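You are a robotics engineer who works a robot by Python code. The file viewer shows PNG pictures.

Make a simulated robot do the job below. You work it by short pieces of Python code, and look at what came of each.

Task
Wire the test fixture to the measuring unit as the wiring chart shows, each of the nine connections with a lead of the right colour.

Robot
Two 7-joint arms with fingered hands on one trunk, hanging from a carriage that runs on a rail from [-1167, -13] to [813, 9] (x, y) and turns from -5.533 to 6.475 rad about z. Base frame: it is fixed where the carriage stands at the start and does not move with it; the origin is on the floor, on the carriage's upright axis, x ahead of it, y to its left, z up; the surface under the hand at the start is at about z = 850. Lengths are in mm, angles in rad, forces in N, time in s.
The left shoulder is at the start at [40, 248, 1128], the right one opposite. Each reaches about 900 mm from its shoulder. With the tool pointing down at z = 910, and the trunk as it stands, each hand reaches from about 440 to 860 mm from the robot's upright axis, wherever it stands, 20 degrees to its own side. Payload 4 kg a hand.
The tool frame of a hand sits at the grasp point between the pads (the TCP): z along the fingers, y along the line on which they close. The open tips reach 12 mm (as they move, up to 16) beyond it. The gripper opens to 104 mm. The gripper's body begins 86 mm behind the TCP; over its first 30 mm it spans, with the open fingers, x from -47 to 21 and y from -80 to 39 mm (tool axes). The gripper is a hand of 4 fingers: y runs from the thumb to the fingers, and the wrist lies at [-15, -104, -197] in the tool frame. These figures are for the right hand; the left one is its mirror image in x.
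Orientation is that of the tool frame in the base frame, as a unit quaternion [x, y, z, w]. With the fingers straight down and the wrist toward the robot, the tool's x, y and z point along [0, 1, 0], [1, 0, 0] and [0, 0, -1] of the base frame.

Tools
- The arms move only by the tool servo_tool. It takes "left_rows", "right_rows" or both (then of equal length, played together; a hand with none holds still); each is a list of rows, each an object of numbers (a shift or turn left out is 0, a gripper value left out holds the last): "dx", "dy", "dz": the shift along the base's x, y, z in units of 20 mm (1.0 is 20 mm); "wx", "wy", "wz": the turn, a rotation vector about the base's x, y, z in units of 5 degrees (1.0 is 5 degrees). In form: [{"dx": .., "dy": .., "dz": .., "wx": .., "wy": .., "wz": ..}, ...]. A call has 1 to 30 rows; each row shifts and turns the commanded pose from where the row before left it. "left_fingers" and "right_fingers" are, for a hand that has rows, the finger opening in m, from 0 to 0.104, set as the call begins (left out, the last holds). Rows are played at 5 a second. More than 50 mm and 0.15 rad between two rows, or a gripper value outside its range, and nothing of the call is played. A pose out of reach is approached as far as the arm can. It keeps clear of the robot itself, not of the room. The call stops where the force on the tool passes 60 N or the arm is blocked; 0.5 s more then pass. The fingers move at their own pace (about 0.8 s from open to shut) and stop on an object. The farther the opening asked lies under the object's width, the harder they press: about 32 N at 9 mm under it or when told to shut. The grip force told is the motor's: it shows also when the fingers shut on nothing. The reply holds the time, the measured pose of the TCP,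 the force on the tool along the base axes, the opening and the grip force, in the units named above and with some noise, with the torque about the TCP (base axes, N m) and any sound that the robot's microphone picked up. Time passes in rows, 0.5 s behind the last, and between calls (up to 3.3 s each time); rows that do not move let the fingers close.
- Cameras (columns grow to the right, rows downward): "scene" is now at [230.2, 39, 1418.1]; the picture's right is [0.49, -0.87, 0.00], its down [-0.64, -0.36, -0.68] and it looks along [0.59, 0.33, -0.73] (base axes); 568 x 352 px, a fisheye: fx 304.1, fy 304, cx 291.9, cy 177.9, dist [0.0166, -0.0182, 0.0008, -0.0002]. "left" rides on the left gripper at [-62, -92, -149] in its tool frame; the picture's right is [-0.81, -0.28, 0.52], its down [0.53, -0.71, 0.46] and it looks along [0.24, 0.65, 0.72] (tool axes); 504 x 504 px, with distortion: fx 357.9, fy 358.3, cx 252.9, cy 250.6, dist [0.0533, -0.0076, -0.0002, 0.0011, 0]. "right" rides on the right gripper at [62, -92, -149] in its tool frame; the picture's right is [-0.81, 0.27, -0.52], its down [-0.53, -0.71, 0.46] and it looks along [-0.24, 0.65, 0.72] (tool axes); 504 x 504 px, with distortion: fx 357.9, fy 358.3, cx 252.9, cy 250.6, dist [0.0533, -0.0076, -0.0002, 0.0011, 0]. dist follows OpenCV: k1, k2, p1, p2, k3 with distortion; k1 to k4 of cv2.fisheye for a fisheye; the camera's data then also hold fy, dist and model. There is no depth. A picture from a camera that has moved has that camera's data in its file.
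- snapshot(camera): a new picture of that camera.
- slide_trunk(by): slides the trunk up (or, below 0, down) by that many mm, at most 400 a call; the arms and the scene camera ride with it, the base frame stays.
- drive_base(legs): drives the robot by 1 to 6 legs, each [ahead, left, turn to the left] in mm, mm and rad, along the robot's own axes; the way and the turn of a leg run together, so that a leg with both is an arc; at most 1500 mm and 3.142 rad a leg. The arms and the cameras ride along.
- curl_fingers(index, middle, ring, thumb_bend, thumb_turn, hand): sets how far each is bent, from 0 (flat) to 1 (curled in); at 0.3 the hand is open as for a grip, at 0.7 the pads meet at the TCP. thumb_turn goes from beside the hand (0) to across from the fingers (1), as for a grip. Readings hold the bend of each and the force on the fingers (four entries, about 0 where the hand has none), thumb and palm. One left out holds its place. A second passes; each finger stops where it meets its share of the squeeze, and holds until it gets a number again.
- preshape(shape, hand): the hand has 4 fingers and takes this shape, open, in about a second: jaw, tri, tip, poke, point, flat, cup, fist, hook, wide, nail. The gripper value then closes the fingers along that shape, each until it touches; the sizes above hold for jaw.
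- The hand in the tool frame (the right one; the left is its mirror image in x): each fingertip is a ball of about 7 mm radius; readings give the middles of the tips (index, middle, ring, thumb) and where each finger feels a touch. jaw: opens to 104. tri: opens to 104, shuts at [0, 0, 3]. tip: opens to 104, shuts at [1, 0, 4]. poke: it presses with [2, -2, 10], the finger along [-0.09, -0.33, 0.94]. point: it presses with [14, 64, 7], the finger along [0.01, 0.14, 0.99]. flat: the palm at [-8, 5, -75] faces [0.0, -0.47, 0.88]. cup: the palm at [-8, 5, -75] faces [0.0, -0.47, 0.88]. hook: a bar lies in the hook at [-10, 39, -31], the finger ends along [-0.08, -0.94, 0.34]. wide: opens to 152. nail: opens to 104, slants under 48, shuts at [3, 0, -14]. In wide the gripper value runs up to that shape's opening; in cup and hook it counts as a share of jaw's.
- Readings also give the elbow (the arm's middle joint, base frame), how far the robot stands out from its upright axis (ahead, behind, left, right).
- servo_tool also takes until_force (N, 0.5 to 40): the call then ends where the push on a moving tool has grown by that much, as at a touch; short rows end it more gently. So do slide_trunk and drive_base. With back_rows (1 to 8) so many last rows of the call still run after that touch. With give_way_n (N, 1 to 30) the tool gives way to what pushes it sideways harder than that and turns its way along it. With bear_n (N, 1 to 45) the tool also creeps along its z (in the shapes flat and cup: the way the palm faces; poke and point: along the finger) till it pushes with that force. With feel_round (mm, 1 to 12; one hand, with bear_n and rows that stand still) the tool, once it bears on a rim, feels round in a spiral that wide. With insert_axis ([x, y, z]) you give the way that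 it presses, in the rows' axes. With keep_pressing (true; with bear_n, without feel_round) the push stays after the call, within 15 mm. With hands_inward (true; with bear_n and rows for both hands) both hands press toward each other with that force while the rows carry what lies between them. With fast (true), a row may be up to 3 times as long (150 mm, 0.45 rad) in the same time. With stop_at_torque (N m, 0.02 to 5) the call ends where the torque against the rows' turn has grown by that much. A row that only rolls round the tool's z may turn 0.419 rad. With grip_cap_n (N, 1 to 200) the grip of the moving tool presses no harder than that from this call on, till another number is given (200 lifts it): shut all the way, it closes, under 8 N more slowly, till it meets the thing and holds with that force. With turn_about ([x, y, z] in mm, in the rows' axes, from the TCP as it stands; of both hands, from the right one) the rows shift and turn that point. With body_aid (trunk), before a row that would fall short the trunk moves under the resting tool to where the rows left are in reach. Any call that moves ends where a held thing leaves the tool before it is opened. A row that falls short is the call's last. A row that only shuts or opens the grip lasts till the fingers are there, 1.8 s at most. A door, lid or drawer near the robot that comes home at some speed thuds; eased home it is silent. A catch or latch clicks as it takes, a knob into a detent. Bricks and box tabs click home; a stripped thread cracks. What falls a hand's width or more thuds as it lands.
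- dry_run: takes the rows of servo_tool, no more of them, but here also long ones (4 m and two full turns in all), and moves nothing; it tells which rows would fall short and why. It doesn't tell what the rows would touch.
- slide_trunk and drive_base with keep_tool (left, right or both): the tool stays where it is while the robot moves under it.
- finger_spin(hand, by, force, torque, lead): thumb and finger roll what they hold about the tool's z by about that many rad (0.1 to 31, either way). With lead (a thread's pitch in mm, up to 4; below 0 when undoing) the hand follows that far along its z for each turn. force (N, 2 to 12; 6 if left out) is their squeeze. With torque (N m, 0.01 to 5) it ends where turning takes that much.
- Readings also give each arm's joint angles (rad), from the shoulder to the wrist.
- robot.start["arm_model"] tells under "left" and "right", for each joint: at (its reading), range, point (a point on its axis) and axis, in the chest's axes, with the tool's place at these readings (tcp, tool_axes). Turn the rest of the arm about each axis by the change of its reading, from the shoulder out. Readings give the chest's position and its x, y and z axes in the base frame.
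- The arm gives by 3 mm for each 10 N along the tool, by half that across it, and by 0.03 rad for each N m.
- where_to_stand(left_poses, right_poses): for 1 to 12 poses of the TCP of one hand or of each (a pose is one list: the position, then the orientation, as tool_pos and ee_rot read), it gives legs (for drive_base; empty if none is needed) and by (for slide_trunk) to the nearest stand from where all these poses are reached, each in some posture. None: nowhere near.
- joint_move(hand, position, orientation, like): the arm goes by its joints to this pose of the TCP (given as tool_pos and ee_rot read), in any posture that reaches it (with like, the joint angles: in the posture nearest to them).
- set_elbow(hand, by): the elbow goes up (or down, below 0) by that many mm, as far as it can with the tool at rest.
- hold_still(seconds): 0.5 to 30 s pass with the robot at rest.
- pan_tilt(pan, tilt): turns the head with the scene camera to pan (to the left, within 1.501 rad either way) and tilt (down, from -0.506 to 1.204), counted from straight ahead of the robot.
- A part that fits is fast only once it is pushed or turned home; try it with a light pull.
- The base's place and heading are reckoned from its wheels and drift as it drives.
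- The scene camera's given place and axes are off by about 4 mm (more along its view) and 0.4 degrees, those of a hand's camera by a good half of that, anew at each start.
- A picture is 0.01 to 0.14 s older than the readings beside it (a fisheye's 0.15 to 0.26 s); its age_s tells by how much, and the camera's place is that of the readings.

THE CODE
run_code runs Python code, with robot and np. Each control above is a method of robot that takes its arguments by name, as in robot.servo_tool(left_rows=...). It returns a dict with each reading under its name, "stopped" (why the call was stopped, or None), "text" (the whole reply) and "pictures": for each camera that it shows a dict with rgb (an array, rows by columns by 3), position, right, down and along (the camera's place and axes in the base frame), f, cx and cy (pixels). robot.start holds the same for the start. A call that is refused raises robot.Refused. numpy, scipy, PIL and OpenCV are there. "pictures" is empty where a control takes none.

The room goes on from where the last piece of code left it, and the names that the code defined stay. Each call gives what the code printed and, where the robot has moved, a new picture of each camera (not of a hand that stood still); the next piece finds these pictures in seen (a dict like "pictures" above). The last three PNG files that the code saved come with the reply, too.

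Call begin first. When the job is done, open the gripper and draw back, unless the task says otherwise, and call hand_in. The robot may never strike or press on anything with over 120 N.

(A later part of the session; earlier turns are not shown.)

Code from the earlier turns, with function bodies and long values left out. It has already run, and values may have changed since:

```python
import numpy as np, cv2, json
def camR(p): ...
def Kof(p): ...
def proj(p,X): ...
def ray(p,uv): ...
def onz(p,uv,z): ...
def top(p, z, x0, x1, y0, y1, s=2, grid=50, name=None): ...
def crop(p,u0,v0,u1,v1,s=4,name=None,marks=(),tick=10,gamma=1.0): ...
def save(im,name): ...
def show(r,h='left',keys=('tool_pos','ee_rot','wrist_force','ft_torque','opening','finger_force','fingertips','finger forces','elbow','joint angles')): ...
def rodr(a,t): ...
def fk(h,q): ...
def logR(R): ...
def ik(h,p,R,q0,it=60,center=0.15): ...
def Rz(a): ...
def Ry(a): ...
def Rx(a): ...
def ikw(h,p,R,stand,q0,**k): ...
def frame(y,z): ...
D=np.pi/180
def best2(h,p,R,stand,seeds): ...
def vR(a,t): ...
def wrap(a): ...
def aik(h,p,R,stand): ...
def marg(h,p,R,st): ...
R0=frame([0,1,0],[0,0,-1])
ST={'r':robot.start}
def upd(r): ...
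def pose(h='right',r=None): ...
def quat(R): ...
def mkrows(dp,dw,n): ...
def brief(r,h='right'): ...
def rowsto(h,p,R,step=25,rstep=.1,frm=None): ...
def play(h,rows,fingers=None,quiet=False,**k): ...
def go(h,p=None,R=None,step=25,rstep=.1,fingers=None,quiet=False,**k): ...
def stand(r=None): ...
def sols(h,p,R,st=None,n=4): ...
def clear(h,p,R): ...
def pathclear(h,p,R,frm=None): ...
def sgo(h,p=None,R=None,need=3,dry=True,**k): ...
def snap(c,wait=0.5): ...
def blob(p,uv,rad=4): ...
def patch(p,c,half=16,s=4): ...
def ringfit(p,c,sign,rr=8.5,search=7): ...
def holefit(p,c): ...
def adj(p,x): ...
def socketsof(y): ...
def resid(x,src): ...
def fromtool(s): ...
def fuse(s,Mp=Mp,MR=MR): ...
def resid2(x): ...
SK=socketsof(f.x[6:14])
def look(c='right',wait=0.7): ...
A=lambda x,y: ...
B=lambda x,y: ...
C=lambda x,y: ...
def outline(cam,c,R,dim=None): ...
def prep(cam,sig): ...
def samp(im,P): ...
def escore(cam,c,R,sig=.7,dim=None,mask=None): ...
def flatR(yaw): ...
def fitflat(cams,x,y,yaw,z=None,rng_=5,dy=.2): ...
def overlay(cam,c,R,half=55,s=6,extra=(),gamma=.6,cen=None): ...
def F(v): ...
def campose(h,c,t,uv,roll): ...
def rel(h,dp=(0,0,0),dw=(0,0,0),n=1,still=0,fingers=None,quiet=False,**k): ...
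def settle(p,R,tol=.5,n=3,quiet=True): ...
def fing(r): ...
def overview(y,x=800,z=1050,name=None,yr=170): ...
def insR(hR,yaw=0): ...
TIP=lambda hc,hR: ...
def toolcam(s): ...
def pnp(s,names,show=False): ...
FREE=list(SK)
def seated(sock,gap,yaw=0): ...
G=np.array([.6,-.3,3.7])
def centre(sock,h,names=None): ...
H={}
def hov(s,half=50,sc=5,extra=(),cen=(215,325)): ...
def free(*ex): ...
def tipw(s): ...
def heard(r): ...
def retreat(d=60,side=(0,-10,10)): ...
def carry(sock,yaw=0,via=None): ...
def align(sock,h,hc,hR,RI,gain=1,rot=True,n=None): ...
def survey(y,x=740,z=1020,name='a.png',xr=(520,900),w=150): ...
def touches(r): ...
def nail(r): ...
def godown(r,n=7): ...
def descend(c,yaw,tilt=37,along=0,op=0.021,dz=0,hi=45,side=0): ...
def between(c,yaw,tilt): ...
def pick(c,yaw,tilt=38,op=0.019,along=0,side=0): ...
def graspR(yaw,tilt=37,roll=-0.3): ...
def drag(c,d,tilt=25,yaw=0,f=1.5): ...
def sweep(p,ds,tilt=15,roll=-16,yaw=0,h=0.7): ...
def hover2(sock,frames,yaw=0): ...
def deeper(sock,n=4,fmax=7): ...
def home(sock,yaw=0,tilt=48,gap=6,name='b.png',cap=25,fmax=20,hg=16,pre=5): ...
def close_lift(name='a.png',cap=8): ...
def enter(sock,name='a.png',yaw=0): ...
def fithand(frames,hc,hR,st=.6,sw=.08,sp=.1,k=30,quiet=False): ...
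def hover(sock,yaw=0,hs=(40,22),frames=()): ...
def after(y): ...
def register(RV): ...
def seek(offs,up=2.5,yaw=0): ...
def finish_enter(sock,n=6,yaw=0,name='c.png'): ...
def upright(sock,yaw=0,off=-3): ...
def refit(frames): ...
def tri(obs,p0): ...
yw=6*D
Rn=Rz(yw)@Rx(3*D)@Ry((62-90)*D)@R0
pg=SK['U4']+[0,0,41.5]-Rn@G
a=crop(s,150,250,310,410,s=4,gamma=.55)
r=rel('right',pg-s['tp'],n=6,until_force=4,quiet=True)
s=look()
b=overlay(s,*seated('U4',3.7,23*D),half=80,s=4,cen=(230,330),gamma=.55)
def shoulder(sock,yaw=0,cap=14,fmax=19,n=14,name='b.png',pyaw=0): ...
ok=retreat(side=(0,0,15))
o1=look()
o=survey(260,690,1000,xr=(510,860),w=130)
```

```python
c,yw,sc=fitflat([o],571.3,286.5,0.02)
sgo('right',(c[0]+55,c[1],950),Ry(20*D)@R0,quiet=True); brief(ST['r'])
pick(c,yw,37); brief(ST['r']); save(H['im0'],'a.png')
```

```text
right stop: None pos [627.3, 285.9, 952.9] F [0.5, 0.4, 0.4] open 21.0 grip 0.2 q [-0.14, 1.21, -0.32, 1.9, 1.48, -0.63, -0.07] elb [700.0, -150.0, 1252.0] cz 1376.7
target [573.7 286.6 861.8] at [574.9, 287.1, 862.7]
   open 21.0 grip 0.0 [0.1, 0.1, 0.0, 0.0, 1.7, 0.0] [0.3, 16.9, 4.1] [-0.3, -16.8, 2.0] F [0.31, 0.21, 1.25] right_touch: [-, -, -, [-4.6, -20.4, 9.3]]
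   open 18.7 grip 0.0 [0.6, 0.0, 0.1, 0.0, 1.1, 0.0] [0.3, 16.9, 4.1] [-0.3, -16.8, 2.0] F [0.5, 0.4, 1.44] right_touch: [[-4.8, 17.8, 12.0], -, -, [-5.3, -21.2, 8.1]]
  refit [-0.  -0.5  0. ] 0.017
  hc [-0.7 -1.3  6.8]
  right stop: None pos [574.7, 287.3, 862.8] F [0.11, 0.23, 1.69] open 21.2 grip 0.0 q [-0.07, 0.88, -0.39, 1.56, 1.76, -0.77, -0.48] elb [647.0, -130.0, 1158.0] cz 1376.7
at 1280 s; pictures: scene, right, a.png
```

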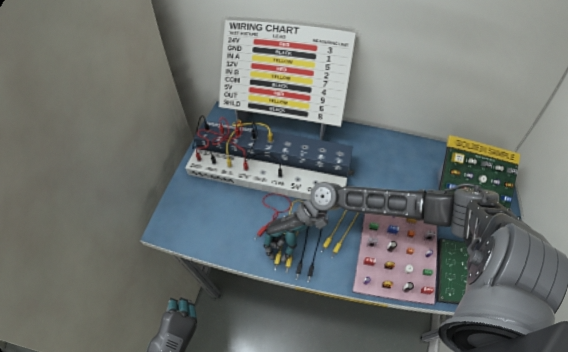

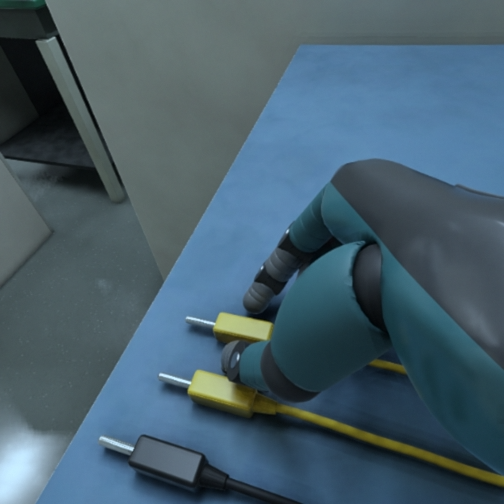

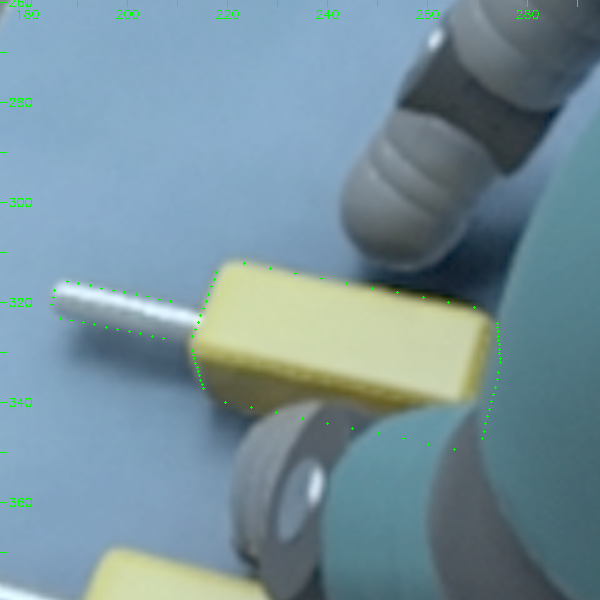

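```python
close_lift()
```

```text
open 7.0 grip 3.1 [4.3, 0.0, 0.0, 0.0, 4.8, 0.0] [1.1, 11.1, 4.3] [1.0, -12.4, 2.9] F [0.31, -0.21, 1.49] right_touch: [[0.8, 6.1, 3.7], -, -, [-0.5, -6.7, 4.2]]
   open 5.4 grip 5.2 [5.1, 0.1, 0.1, 0.0, 5.1, 0.0] [1.1, 11.1, 4.3] [1.0, -11.7, 2.8] F [0.46, -0.26, 0.22] right_touch: [[1.3, 6.6, 3.9], -, -, [0.5, -6.3, 3.5]]
  wide pitch -0.7  inhand shift [0.17 0.06 0.09] turn deg (roll,pitch,yaw) [ 2.7 -0.6  1.2] tip [25.94 -1.73 26.31] was [25.55 -0.92 26.51] score 6.5
  grip point in plug frame [-0.8  0.   3.7]
at 1285 s; pictures: scene, right, a.png
```

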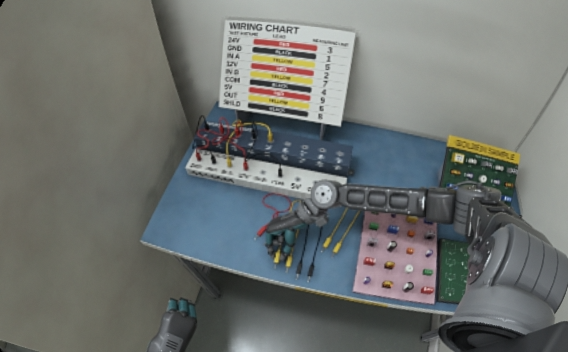

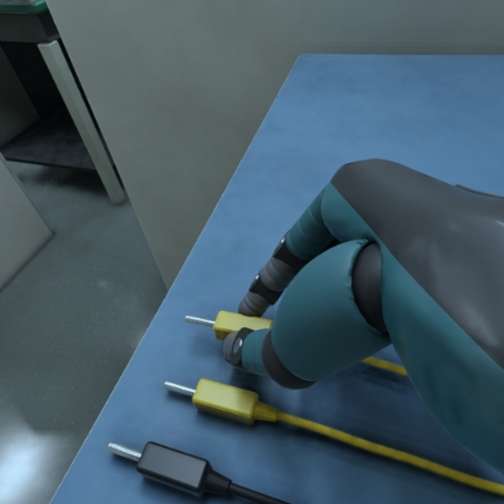

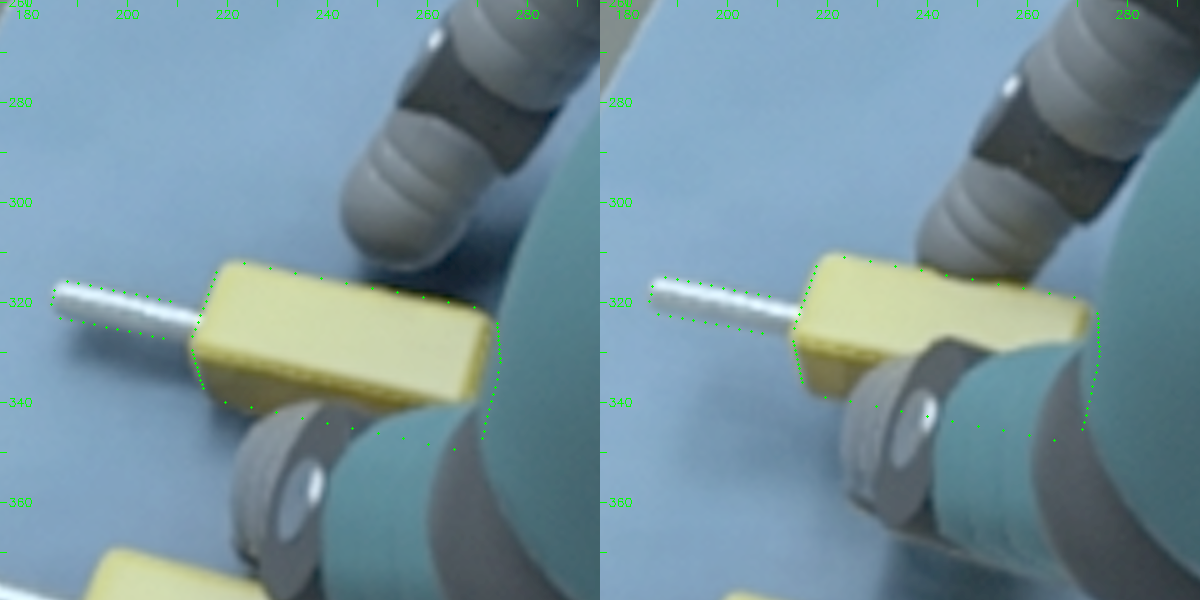

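```python
a2=carry('F5',via=[(655,350,935),(770,400,975)]); hover('F5',hs=(36,24)); brief(ST['r'])
```

```text
right stop: None pos [769.3, 400.6, 974.6] F [0.3, -0.6, -0.1] open 6.7 grip 5.2 q [0.27, 0.83, -0.64, 1.73, -0.26, -1.0, 0.26] elb [658.0, -56.0, 1157.0] cz 1373.7
   open 6.7 grip 5.3 [5.0, 0.0, 0.1, 0.0, 5.0, 0.0] [1.1, 11.1, 4.3] [1.0, -11.7, 2.8] F [0.08, -0.12, -0.22] right_touch: [[1.7, 6.4, 3.5], -, -, [0.8, -5.3, 3.0]]
  wide pitch -6.9  inhand shift [ 0.92 -0.07  0.15] turn deg (roll,pitch,yaw) [ 3.1 -5.  -0.1] tip [28.37 -1.08 24.43] was [25.55 -0.92 26.51] score 7.7
   open 5.8 grip 4.5 [5.2, 0.0, 0.0, 0.1, 5.2, 0.0] [0.9, 10.3, 4.5] [0.9, -12.6, 3.6] F [-0.23, -0.22, -0.04] right_touch: [[1.1, 4.4, 4.6], -, -, [1.3, -7.2, 3.3]]
  wide pitch -4.6  inhand shift [ 0.74 -0.2  -0.17] turn deg (roll,pitch,yaw) [-0.1 -3.4 -0.1] tip [27.58 -1.92 24.83] was [25.55 -1.77 26.51] score 7.8
  tip-socket [ 0.07 -1.01 24.72] turn [0.5 1.8 0. ] ['F5']
  tip-socket [1.76 1.8  8.74] turn [0. 0. 0.] []
  at [-1.3  -0.45  3.19] []
  right stop: None pos [815.5, 404.2, 930.3] F [-0.31, 0.22, -0.44] open 5.8 grip 4.7 q [0.31, 0.78, -0.67, 1.5, -0.37, -0.85, 0.31] elb [648.0, -39.0, 1147.0] cz 1374.0
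at 1300 s; pictures: scene, right, a.png
```

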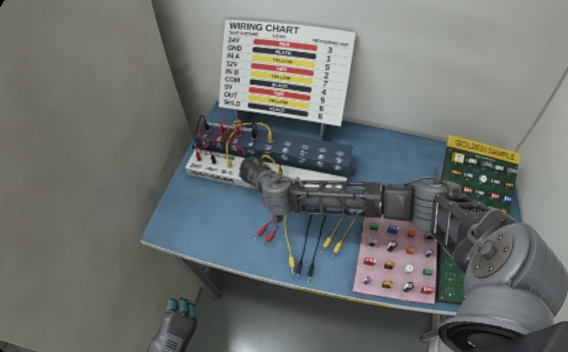

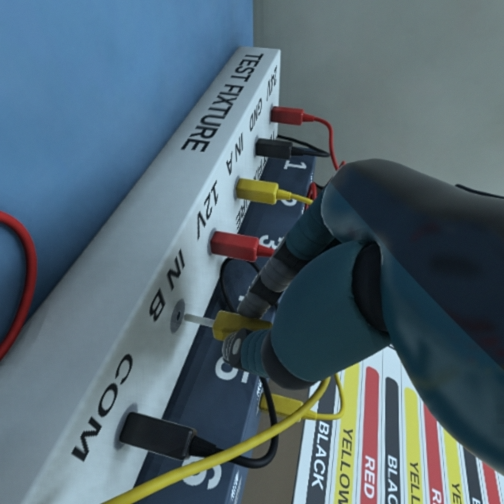

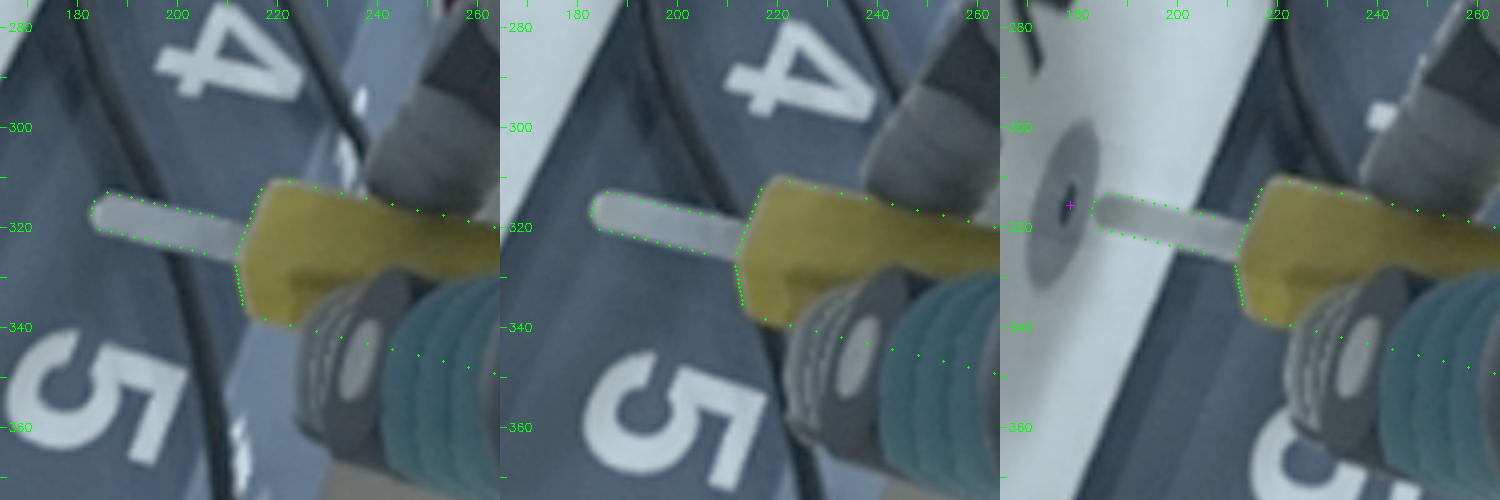

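```python
ok=enter('F5')
if ok: ok=home('F5',tilt=48,gap=7,pre=3)
print(ok)
```

```text
Fz [-0.13, 0.98, 0.12, 0.74, 2.42, 3.35, 3.15, 2.46, 3.43] Fy [0.19, -0.02, -0.1, -0.26, -0.13, -0.29, -0.44, -0.42, -1.18]
   open 5.9 grip 11.3 [10.6, 0.0, 0.0, 0.1, 11.6, 0.1] [1.9, 10.3, 3.6] [0.5, -10.7, 2.5] F [-0.54, -1.18, 3.43] right_touch: [[0.7, 6.4, 4.4], -, -, [1.3, -5.8, 3.2]]
  grip pt [-3.  -0.1 21.7] ok
  centre by [2.3 0.3 1.1] [-0.7 14.8  0.9]
  grip point [-0.9  1.1 23.7] []
   open 6.0 grip 24.6 [23.0, 0.1, 0.0, 0.0, 22.7, 0.0] [1.3, 9.6, 3.5] [1.3, -10.9, 2.5] F [0.02, 0.13, -0.05] right_touch: [[1.4, 6.1, 3.6], -, -, [0.9, -6.0, 2.7]]
    2.5 [-0.25 -0.47  3.55] dh -0.3 [1.3, 9.6, 3.5] [0.4, -10.6, 1.9] 
    5.0 [-0.98 -0.67  5.75] dh 0.7 [1.3, 9.6, 3.5] [-0.9, -10.8, 1.9] 
    6.5 [-1.05 -1.58  7.27] dh 1.5 [1.3, 9.6, 3.5] [0.2, -11.5, 2.7] 
    8.0 [-1.2  -1.35  7.95] dh -0.6 [1.3, 9.6, 3.5] [-0.8, -11.1, 2.2] 
    9.5 [-0.8  -0.68  9.14] dh 0.5 [0.7, 10.2, 3.7] [0.4, -10.3, 1.9] 
    11.0 [-0.46 -0.71  7.89] dh -0.7 [0.7, 10.2, 3.7] [-0.8, -11.1, 2.7] 
    12.5 [0.13 0.25 8.03] dh -0.5 [0.7, 10.2, 3.7] [-0.4, -10.1, 1.3] heard: snap
    14.0 [-0.03 -0.6  10.69] dh 0.3 [0.7, 10.2, 3.7] [-0.4, -10.1, 1.3] 
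    15.5 [-0.63 -1.28 12.63] dh -0.1 [0.7, 10.2, 3.7] [-0.4, -10.1, 1.3] 
SNAP
True
at 1330 s; pictures: scene, right, a.png, b.png
```

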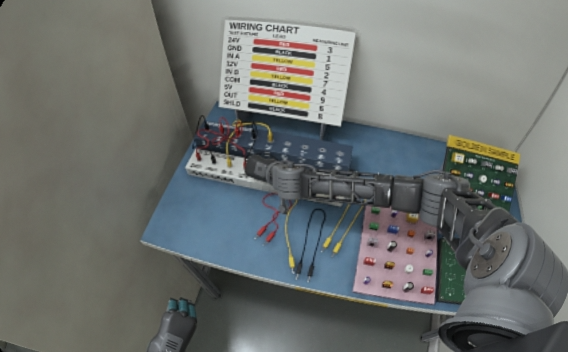

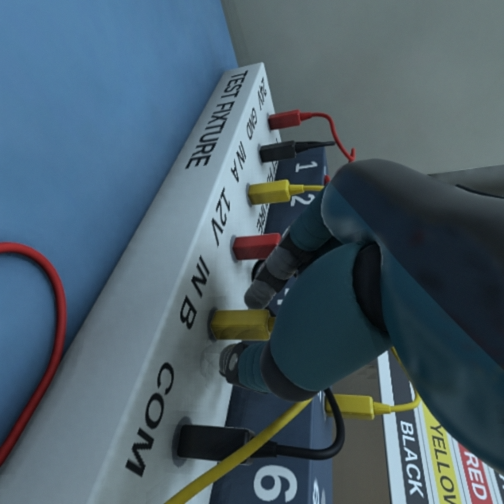

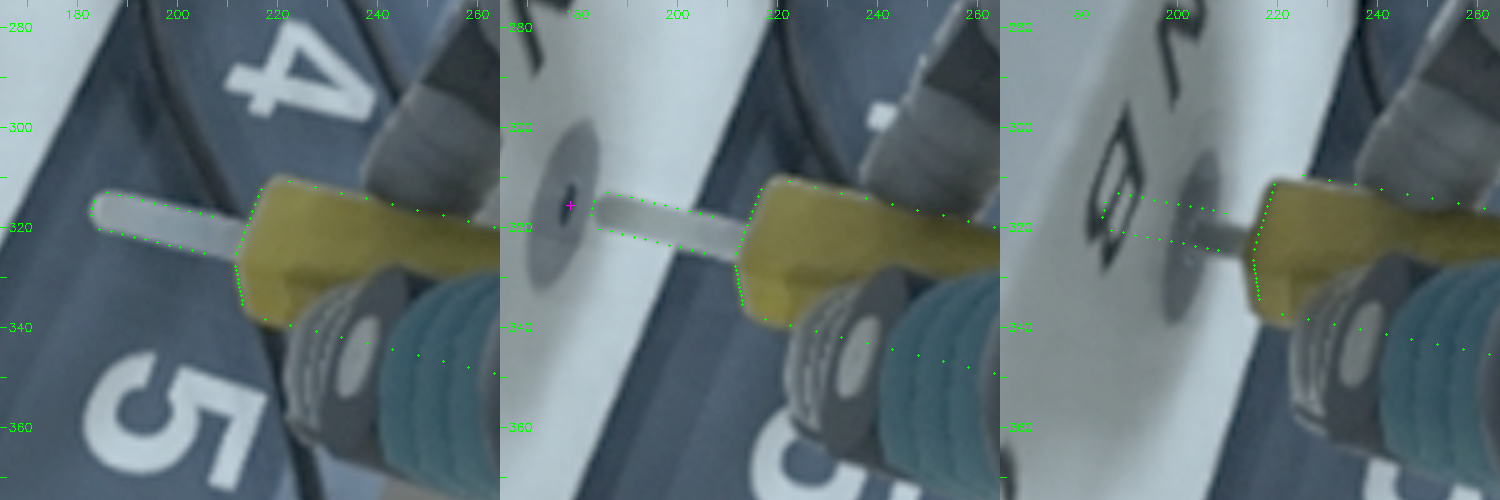

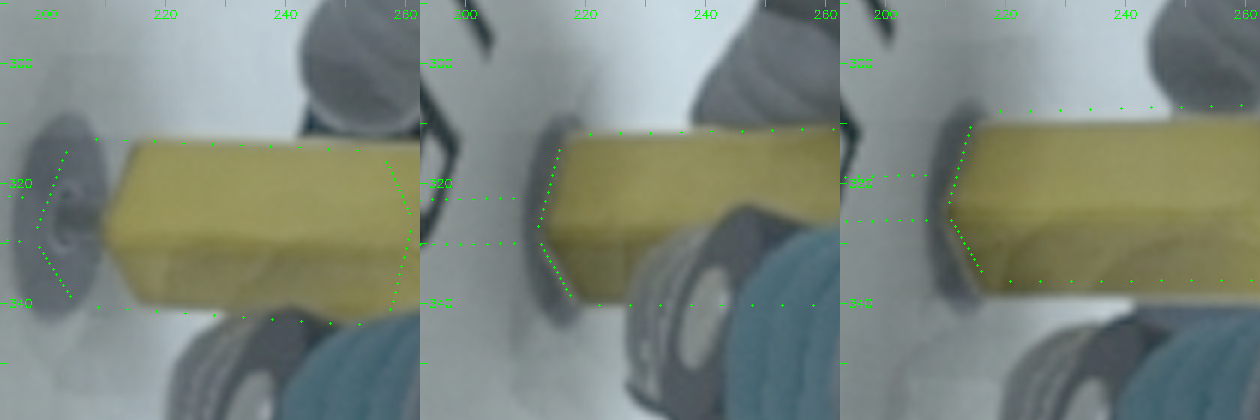

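```python
ok=retreat(side=(0,0,15)); print(ok); s=look(); save(s['rgb'],'b.png')
sgo('right',(750,370,1020),Ry(-28*D)@R0,quiet=True,until_force=6)
o=survey(235,680,1000,xr=(510,860),w=140); brief(ST['r'])
```

```text
True
  right stop: None pos [679.3, 236.2, 998.7] F [0.07, 0.08, 0.08] open 21.5 grip 0.1 q [0.2, 1.26, -0.52, 2.1, 0.88, -1.32, 0.2] elb [717.0, -122.0, 1266.0] cz 1375.2
at 1340 s; pictures: scene, right, b.png, a.png
```

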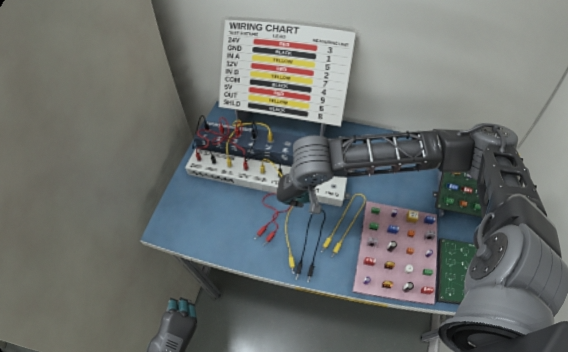

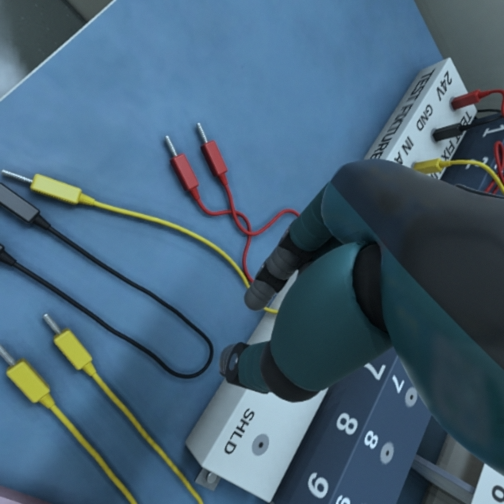

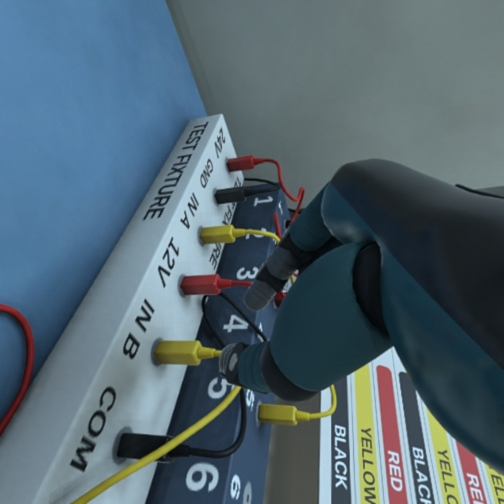

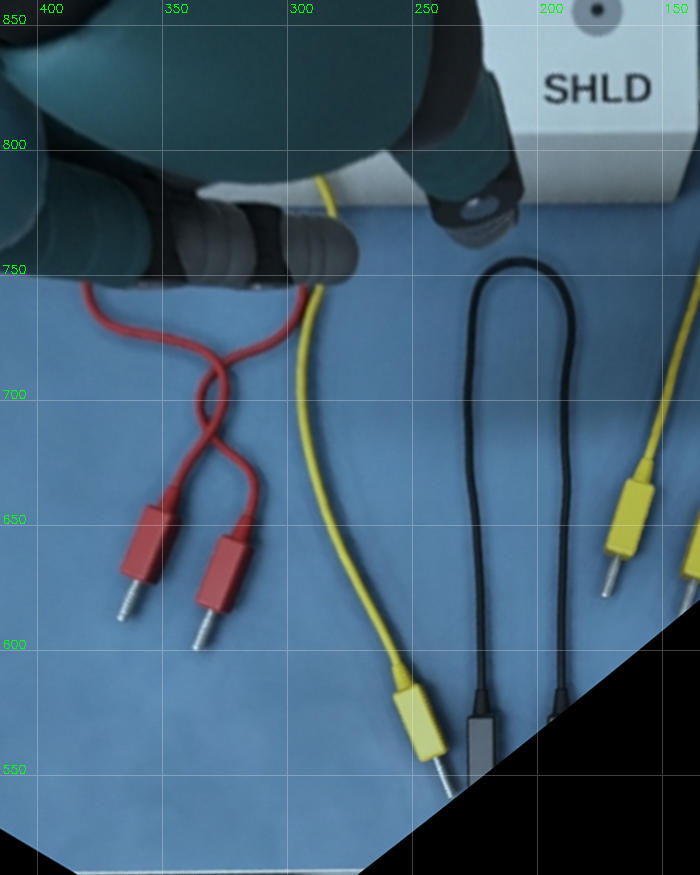

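```python
c,yw,sc=fitflat([o],571,247,0.4); print(c,yw,sc,G)
```

```text
[571.00218998 246.8973485  856.5       ] 0.39789022079407393 7.82733999281396 [ 0.6 -0.3  3.7]
at 1340 s; pictures: none, as the robot has not moved
```

```python
sgo('right',(c[0]+50,c[1]+20,950),Rz(yw*.6)@Ry(20*D)@R0,quiet=True); brief(ST['r'])
pick(c,yw,37,op=0.018,along=-2,side=1); brief(ST['r']); save(H['im0'],'a.png')
```

```text
right stop: None pos [624.6, 264.2, 950.8] F [0.3, -0.3, -0.5] open 21.5 grip 0.1 q [-0.06, 1.26, -0.41, 1.83, 1.77, -0.72, -0.49] elb [710.0, -145.0, 1262.0] cz 1375.0
target [574.6 249.5 861.8] at [576.9, 249.0, 862.4]
   open 18.2 grip 0.1 [0.0, 0.1, 0.1, 0.1, 2.0, 0.1] [1.1, 16.5, 3.9] [1.2, -16.7, 2.8] F [-0.02, -0.09, 1.92] right_touch: [-, -, -, [-4.9, -18.9, 12.0]]
   open 19.1 grip 0.1 [0.0, 0.0, 0.0, 0.0, 0.8, 0.1] [1.1, 16.5, 3.9] [-0.1, -16.5, 3.0] F [0.43, -0.3, 0.63] right_touch: [-, -, -, [-6.3, -19.0, 10.5]]
  refit [ 1.7 -1.1  0. ] 0.018
  hc [-0.3 -2.2  6.8]
  right stop: None pos [576.6, 248.9, 862.8] F [0.09, 0.41, 0.79] open 18.0 grip 0.0 q [0.08, 0.92, -0.52, 1.44, 1.9, -1.06, -0.79] elb [663.0, -104.0, 1167.0] cz 1375.0
at 1354 s; pictures: scene, right, a.png
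```

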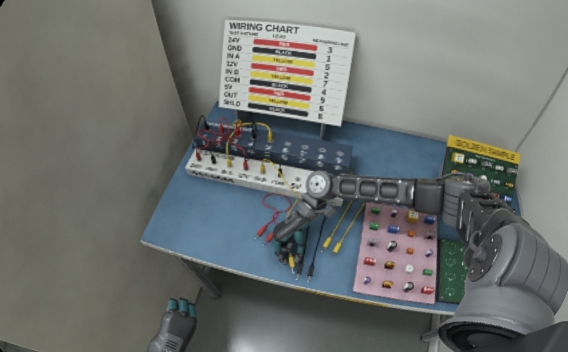

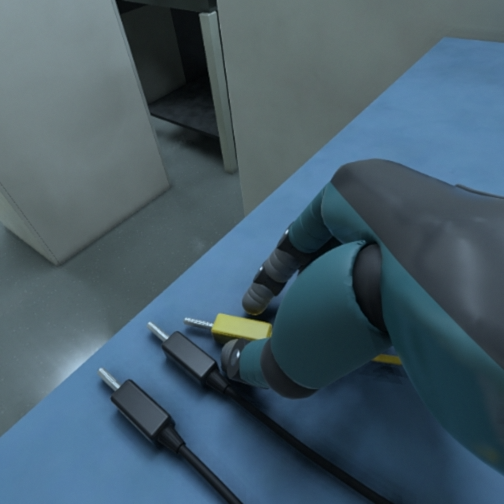

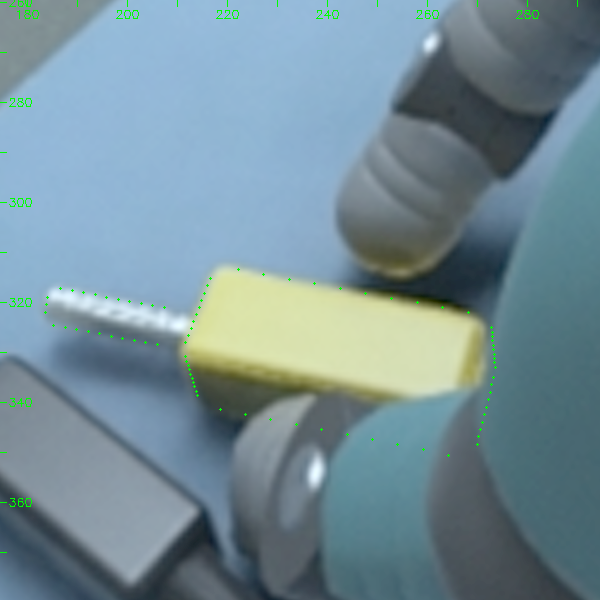

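```python
close_lift()
```

```text
open 4.9 grip 3.5 [3.7, 0.0, 0.0, 0.1, 4.0, 0.1] [0.6, 12.5, 5.3] [1.0, -11.4, 2.9] F [0.05, 0.14, 0.22] right_touch: [[0.6, 6.7, 4.0], -, -, [0.5, -5.6, 3.9]]
   open 6.4 grip 4.9 [4.9, 0.1, 0.1, 0.0, 4.8, 0.0] [0.6, 12.5, 5.3] [1.0, -11.4, 2.9] F [0.09, -0.02, -0.46] right_touch: [[0.9, 6.5, 3.5], -, -, [0.8, -4.8, 3.9]]
  wide pitch -1.1  inhand shift [ 0.62  0.25 -0.23] turn deg (roll,pitch,yaw) [ 3.6 -0.9  1.5] tip [26.76 -0.91 26.06] was [25.82 -0.1  26.7 ] score 6.5
  grip point in plug frame [-1.2  0.2  2.2]
at 1358 s; pictures: scene, right, a.png
```

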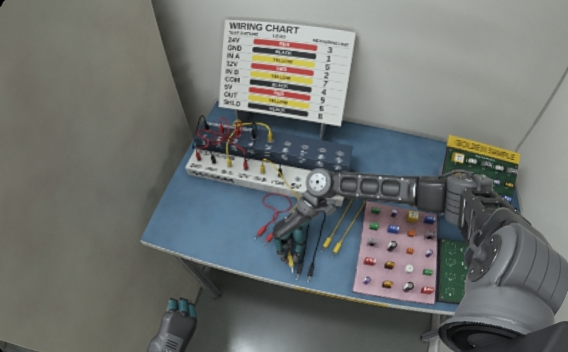

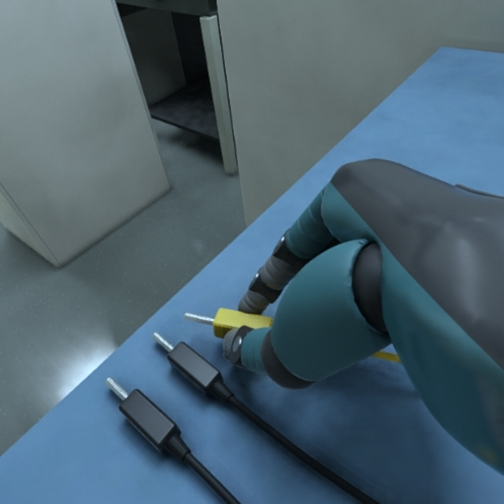

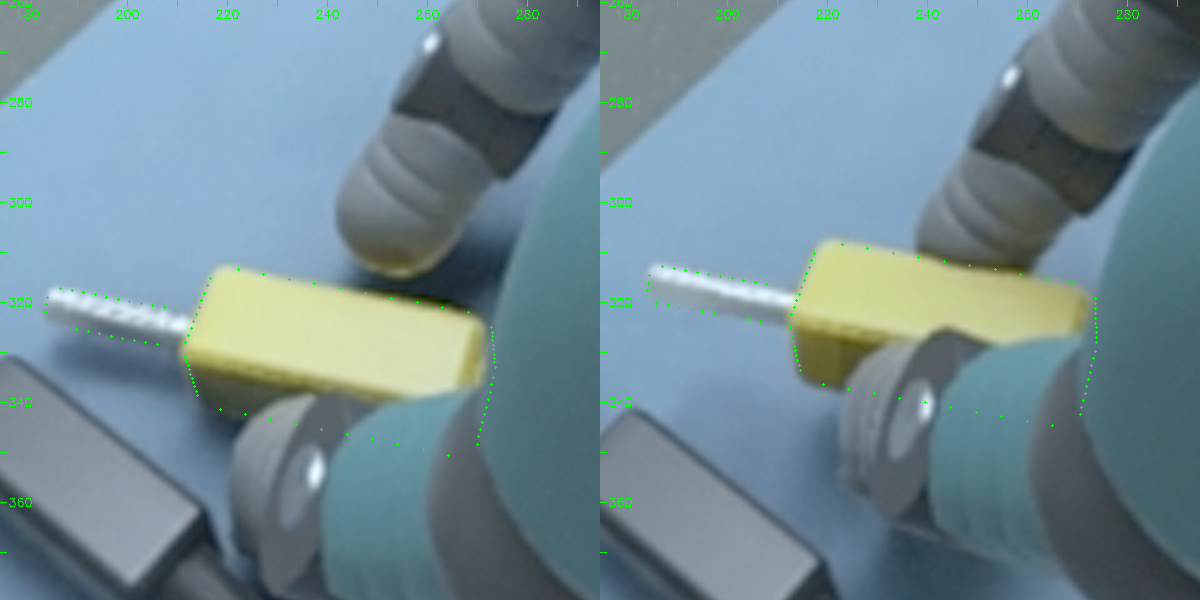

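```python
RI=insR(H['hR'])
sgo('right',(665,275,965),Ry(10*D)@R0,step=12,rstep=.07,quiet=True)
sgo('right',(770,305,1040),RI,step=12,rstep=.07,quiet=True); f0=look()
sgo('right',(835,305,1030),RI,step=12,rstep=.07,quiet=True); f1=look()
sgo('right',(870,297,1004),RI,step=12,rstep=.07,quiet=True); f2=look(); brief(ST['r']); fing(ST['r'])
refit([f0,f1,f2])
save(np.hstack([hov(f) for f in (f0,f1,f2)]),'a.png')
l=look('left',0); save(crop(l,220,60,460,300,s=3),'b.png')
```

```text
right stop: None pos [869.8, 296.5, 1004.7] F [-0.31, 0.12, -0.16] open 7.3 grip 4.6 q [-0.04, 1.25, -0.43, 1.84, -0.15, -0.78, 0.48] elb [708.0, -142.0, 1260.0] cz 1376.3
   open 7.3 grip 4.6 [4.9, 0.1, 0.2, 0.0, 4.8, 0.0] [1.5, 12.2, 4.6] [1.5, -11.1, 2.8] F [-0.31, 0.12, -0.16] right_touch: [[0.5, 6.7, 4.6], -, -, [0.8, -4.5, 3.4]]
  wide pitch -6.6  inhand shift [ 0.75 -0.17  0.16] turn deg (roll,pitch,yaw) [-0.8 -3.6 -0.7] tip [27.97  0.15 25.29] was [25.82 -0.1  26.7 ] score 5.5
at 1370 s; pictures: scene, right, a.png, b.png
```

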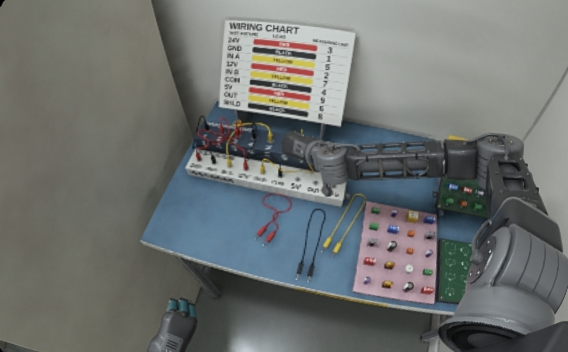

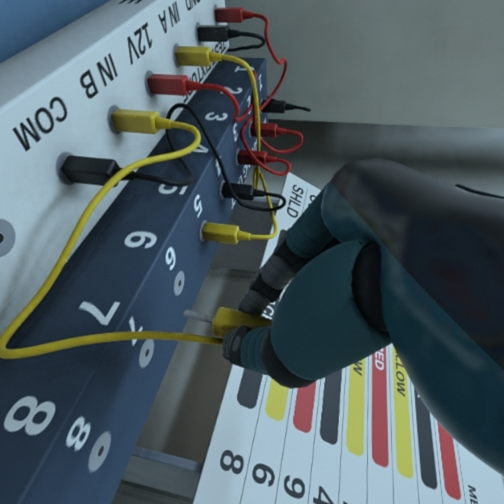

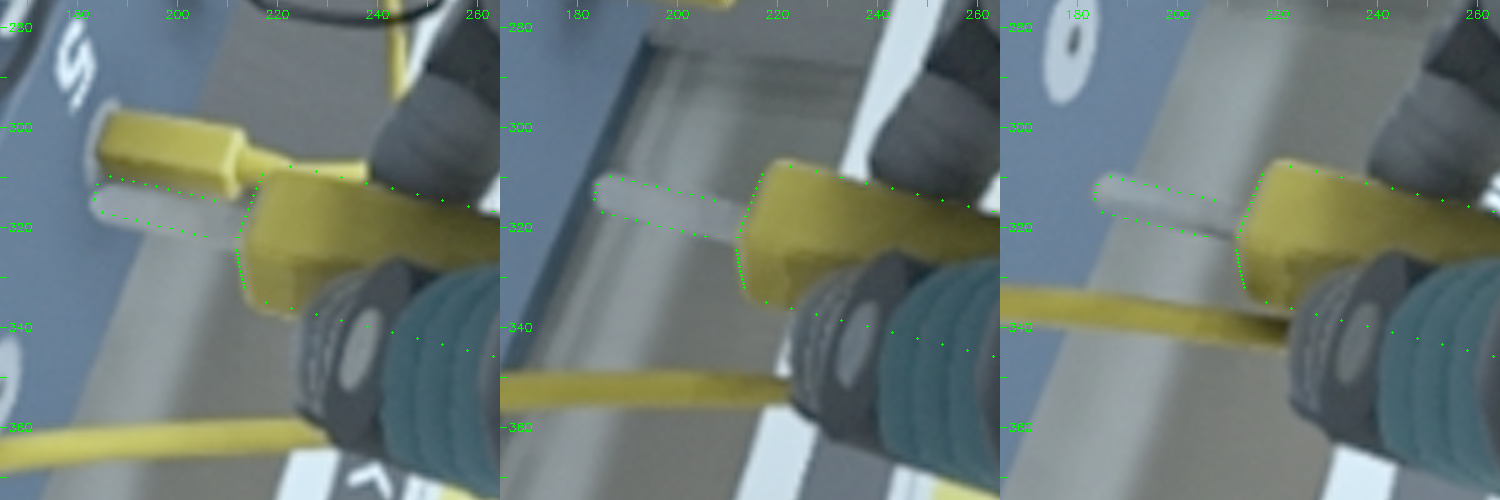

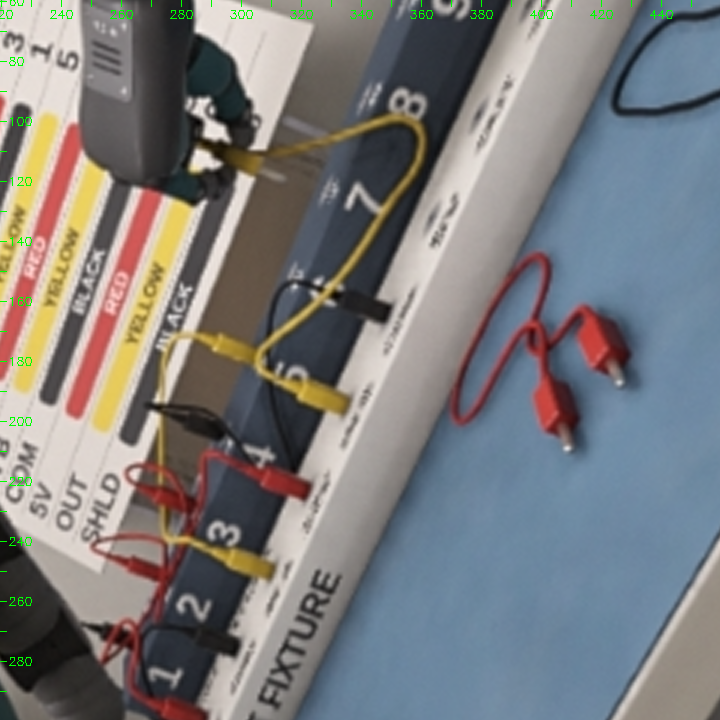

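```python
hover('U7',hs=(24,14),frames=[f2]); brief(ST['r'])
```

```text
open 5.7 grip 5.2 [4.8, 0.0, 0.1, 0.1, 4.9, 0.1] [1.1, 11.5, 4.3] [0.7, -10.6, 3.0] F [0.19, -0.11, -0.16] right_touch: [[1.3, 5.7, 4.4], -, -, [0.3, -6.1, 4.5]]
  wide pitch -4.3  inhand shift [ 0.51 -0.22  0.55] turn deg (roll,pitch,yaw) [-2.8 -2.2  1.1] tip [27.17 -0.95 26.28] was [25.82 -0.2  26.7 ] score 5.1
  tip-socket [ 3.22 -2.39 16.07] turn [2.  1.6 0.4] ['U6', 'U7', 'U8']
  tip-socket [ 0.75 -0.56  9.01] turn [0. 0. 0.] ['U6', 'U8']
  at [-1.29  0.29  3.23] ['U6', 'U8']
  right stop: None pos [911.8, 291.5, 975.7] F [-0.16, 0.39, -0.17] open 5.7 grip 5.2 q [-0.02, 1.18, -0.44, 1.67, -0.21, -0.65, 0.46] elb [699.0, -138.0, 1240.0] cz 1376.3
at 1381 s; pictures: scene, right, a.png
```

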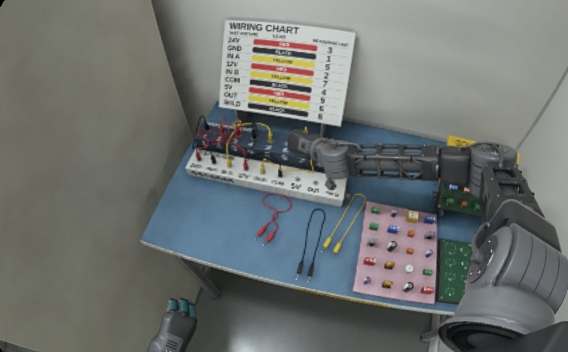

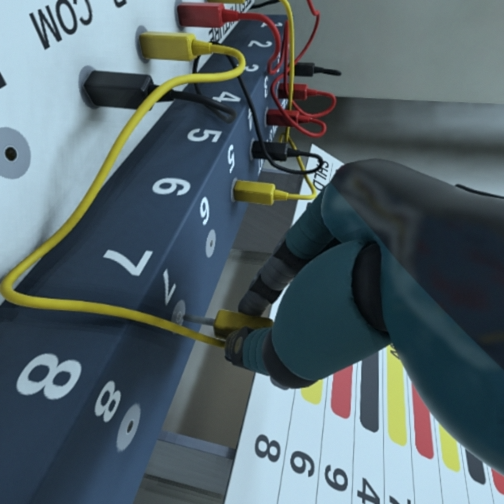

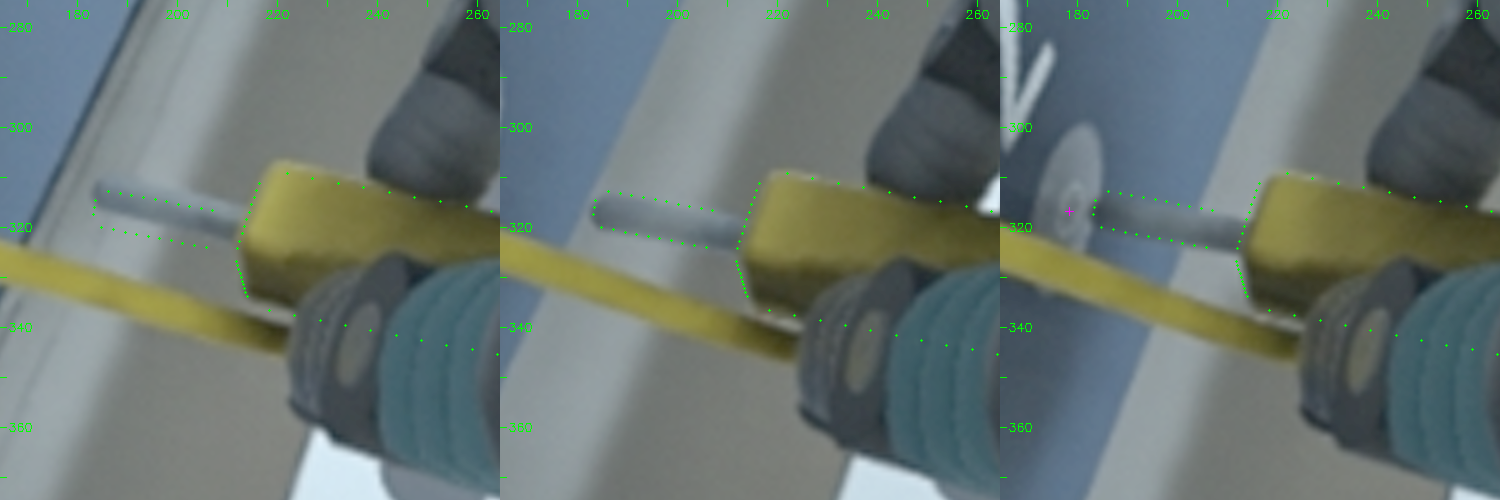

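```python
fr=H['fr'][-3:]
H['hc0'][1]=(fr[-1]['tips'][0][1]+fr[-1]['tips'][3][1])/2
H['hc'],H['hR']=fithand(fr,H['hc0'],H['hR0'],sp=.03)
H['e']=tipw(fr[-1])-SK['U7']; print(H['e'])
ok=enter('U7'); print(ok)
```

```text
inhand shift [ 0.26 -0.18  0.54] turn deg (roll,pitch,yaw) [-0.3 -3.   1.7] tip [27.24 -1.36 25.87] was [25.82 -0.2  26.7 ] score 5.9
[-1.65565696 -0.12991715  3.39449069]
  Fz [-0.24, 0.52, 0.34, -0.21, 1.03, 2.21, 2.85, 2.97, 2.26] Fy [-0.15, -0.14, 0.41, 0.14, 0.04, 0.03, 0.41, 0.44, -0.12]
   open 4.3 grip 10.5 [11.6, 0.0, 0.0, 0.0, 11.4, 0.0] [0.6, 10.4, 4.9] [-1.6, -11.1, 2.4] F [-0.46, -0.12, 2.26] right_touch: [[0.6, 6.9, 3.8], -, -, [-0.8, -4.9, 2.7]]
  grip pt [-2.9 -0.4 24.2] ok
True
at 1391 s; pictures: scene, right, a.png
```

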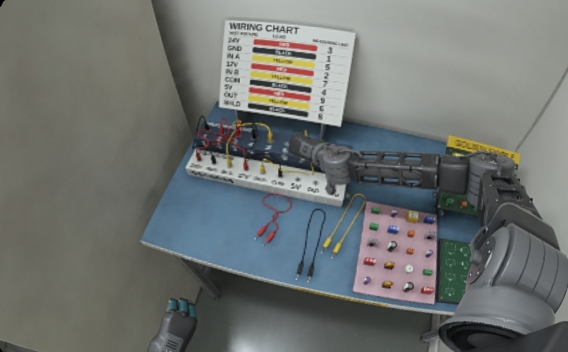

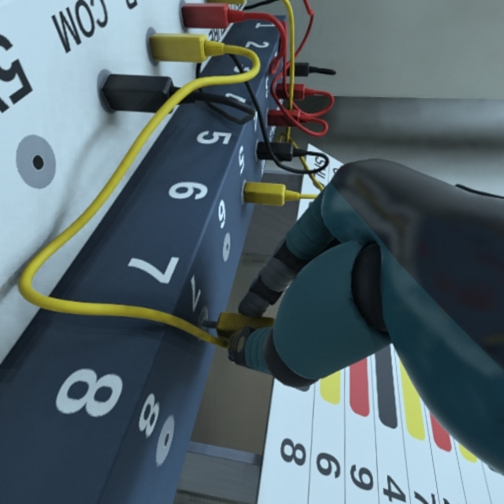

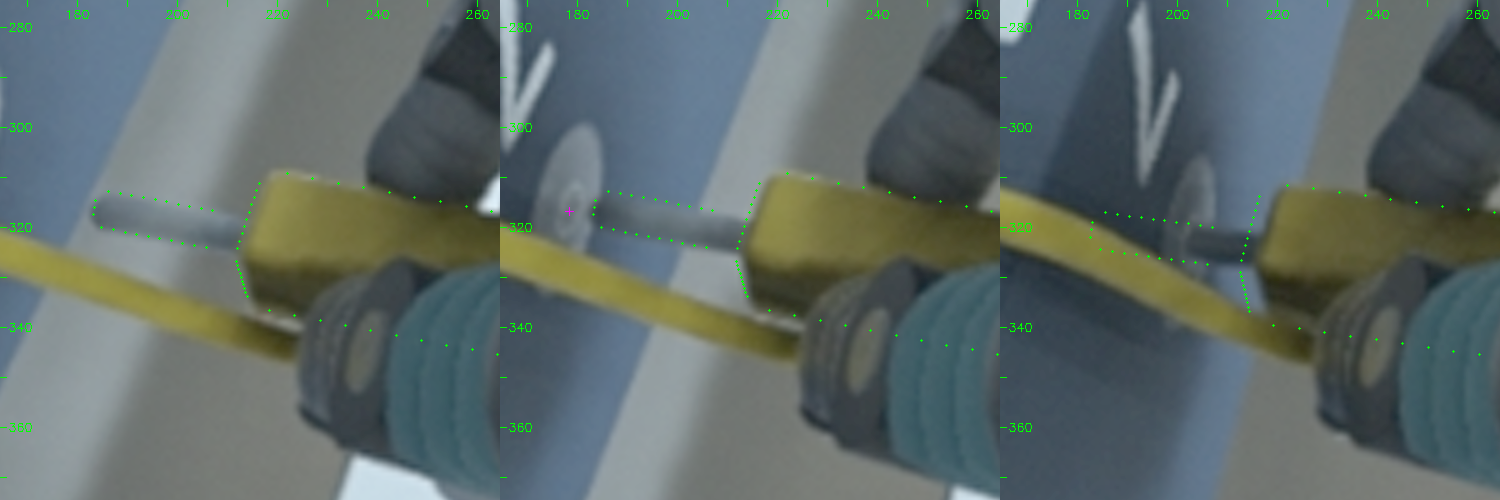

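```python
r=rel('right',(0,0,-1.5),still=3,quiet=True); fing(r)
ok=home('U7',tilt=48,gap=7.5,pre=3,hg=18); print(ok)
```

```text
open 4.3 grip 11.6 [11.6, 0.0, 0.1, 0.0, 11.3, 0.0] [0.6, 10.4, 4.9] [-1.6, -11.1, 2.4] F [-0.25, -0.29, 2.19] right_touch: [[0.4, 6.2, 4.1], -, -, [-1.2, -5.2, 3.1]]
  centre by [ 3.1 -0.1  3.7] [-2.7 12.8  0.4]
  grip point [ 0.2 -0.6 25.8] ['U6', 'U8']
   open 4.2 grip 25.2 [24.2, 0.0, 0.0, 0.1, 23.4, 0.0] [1.2, 10.1, 4.6] [0.0, -10.3, 3.0] F [-0.01, 0.3, 0.25] right_touch: [[1.1, 6.3, 3.2], -, -, [0.1, -6.6, 2.3]]
    2.5 [-0.27  0.21  3.59] dh 0.9 [1.2, 10.1, 4.6] [-1.7, -10.6, 3.1] 
    5.0 [-0.7   0.39  5.37] dh 1.9 [1.2, 10.1, 4.6] [-1.7, -10.6, 3.1] 
    6.5 [-0.64  0.22  6.88] dh 1.9 [1.2, 10.1, 4.6] [-1.4, -10.2, 3.1] 
    8.0 [-0.5   0.09  7.35] dh 0.9 [1.2, 10.1, 4.6] [-3.1, -10.2, 2.9] 
    9.5 [-0.62  0.25  8.64] dh 1.6 [1.2, 10.1, 4.6] [-4.4, -10.2, 1.3] 
    11.0 [-0.69  0.27  8.86] dh 3.0 [1.2, 10.1, 4.6] [-4.4, -10.2, 1.3] 
    12.5 [-0.42  0.91 10.45] dh 2.3 [1.2, 10.1, 4.6] [-4.6, -9.2, 2.4] 
    14.0 [-0.67  0.85  7.46] dh 1.0 [1.2, 10.1, 4.6] [-4.6, -9.2, 2.4] heard: snap
    15.5 [-1.52  0.23  9.27] dh 0.4 [1.2, 10.1, 4.6] [-5.9, -8.8, 1.6] 
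    17.0 [-1.23 -0.55 11.01] dh 1.9 [1.2, 10.1, 4.6] [-5.9, -8.8, 1.6] 
    18.5 [-1.87 -0.66 11.99] dh 1.9 [1.2, 10.1, 4.6] [-5.9, -8.8, 1.6] 
    20.0 [-1.71 -0.8  13.33] dh 1.9 [1.2, 10.1, 4.6] [-7.0, -8.5, 1.7] 
SNAP
True
at 1414 s; pictures: scene, right, b.png
```

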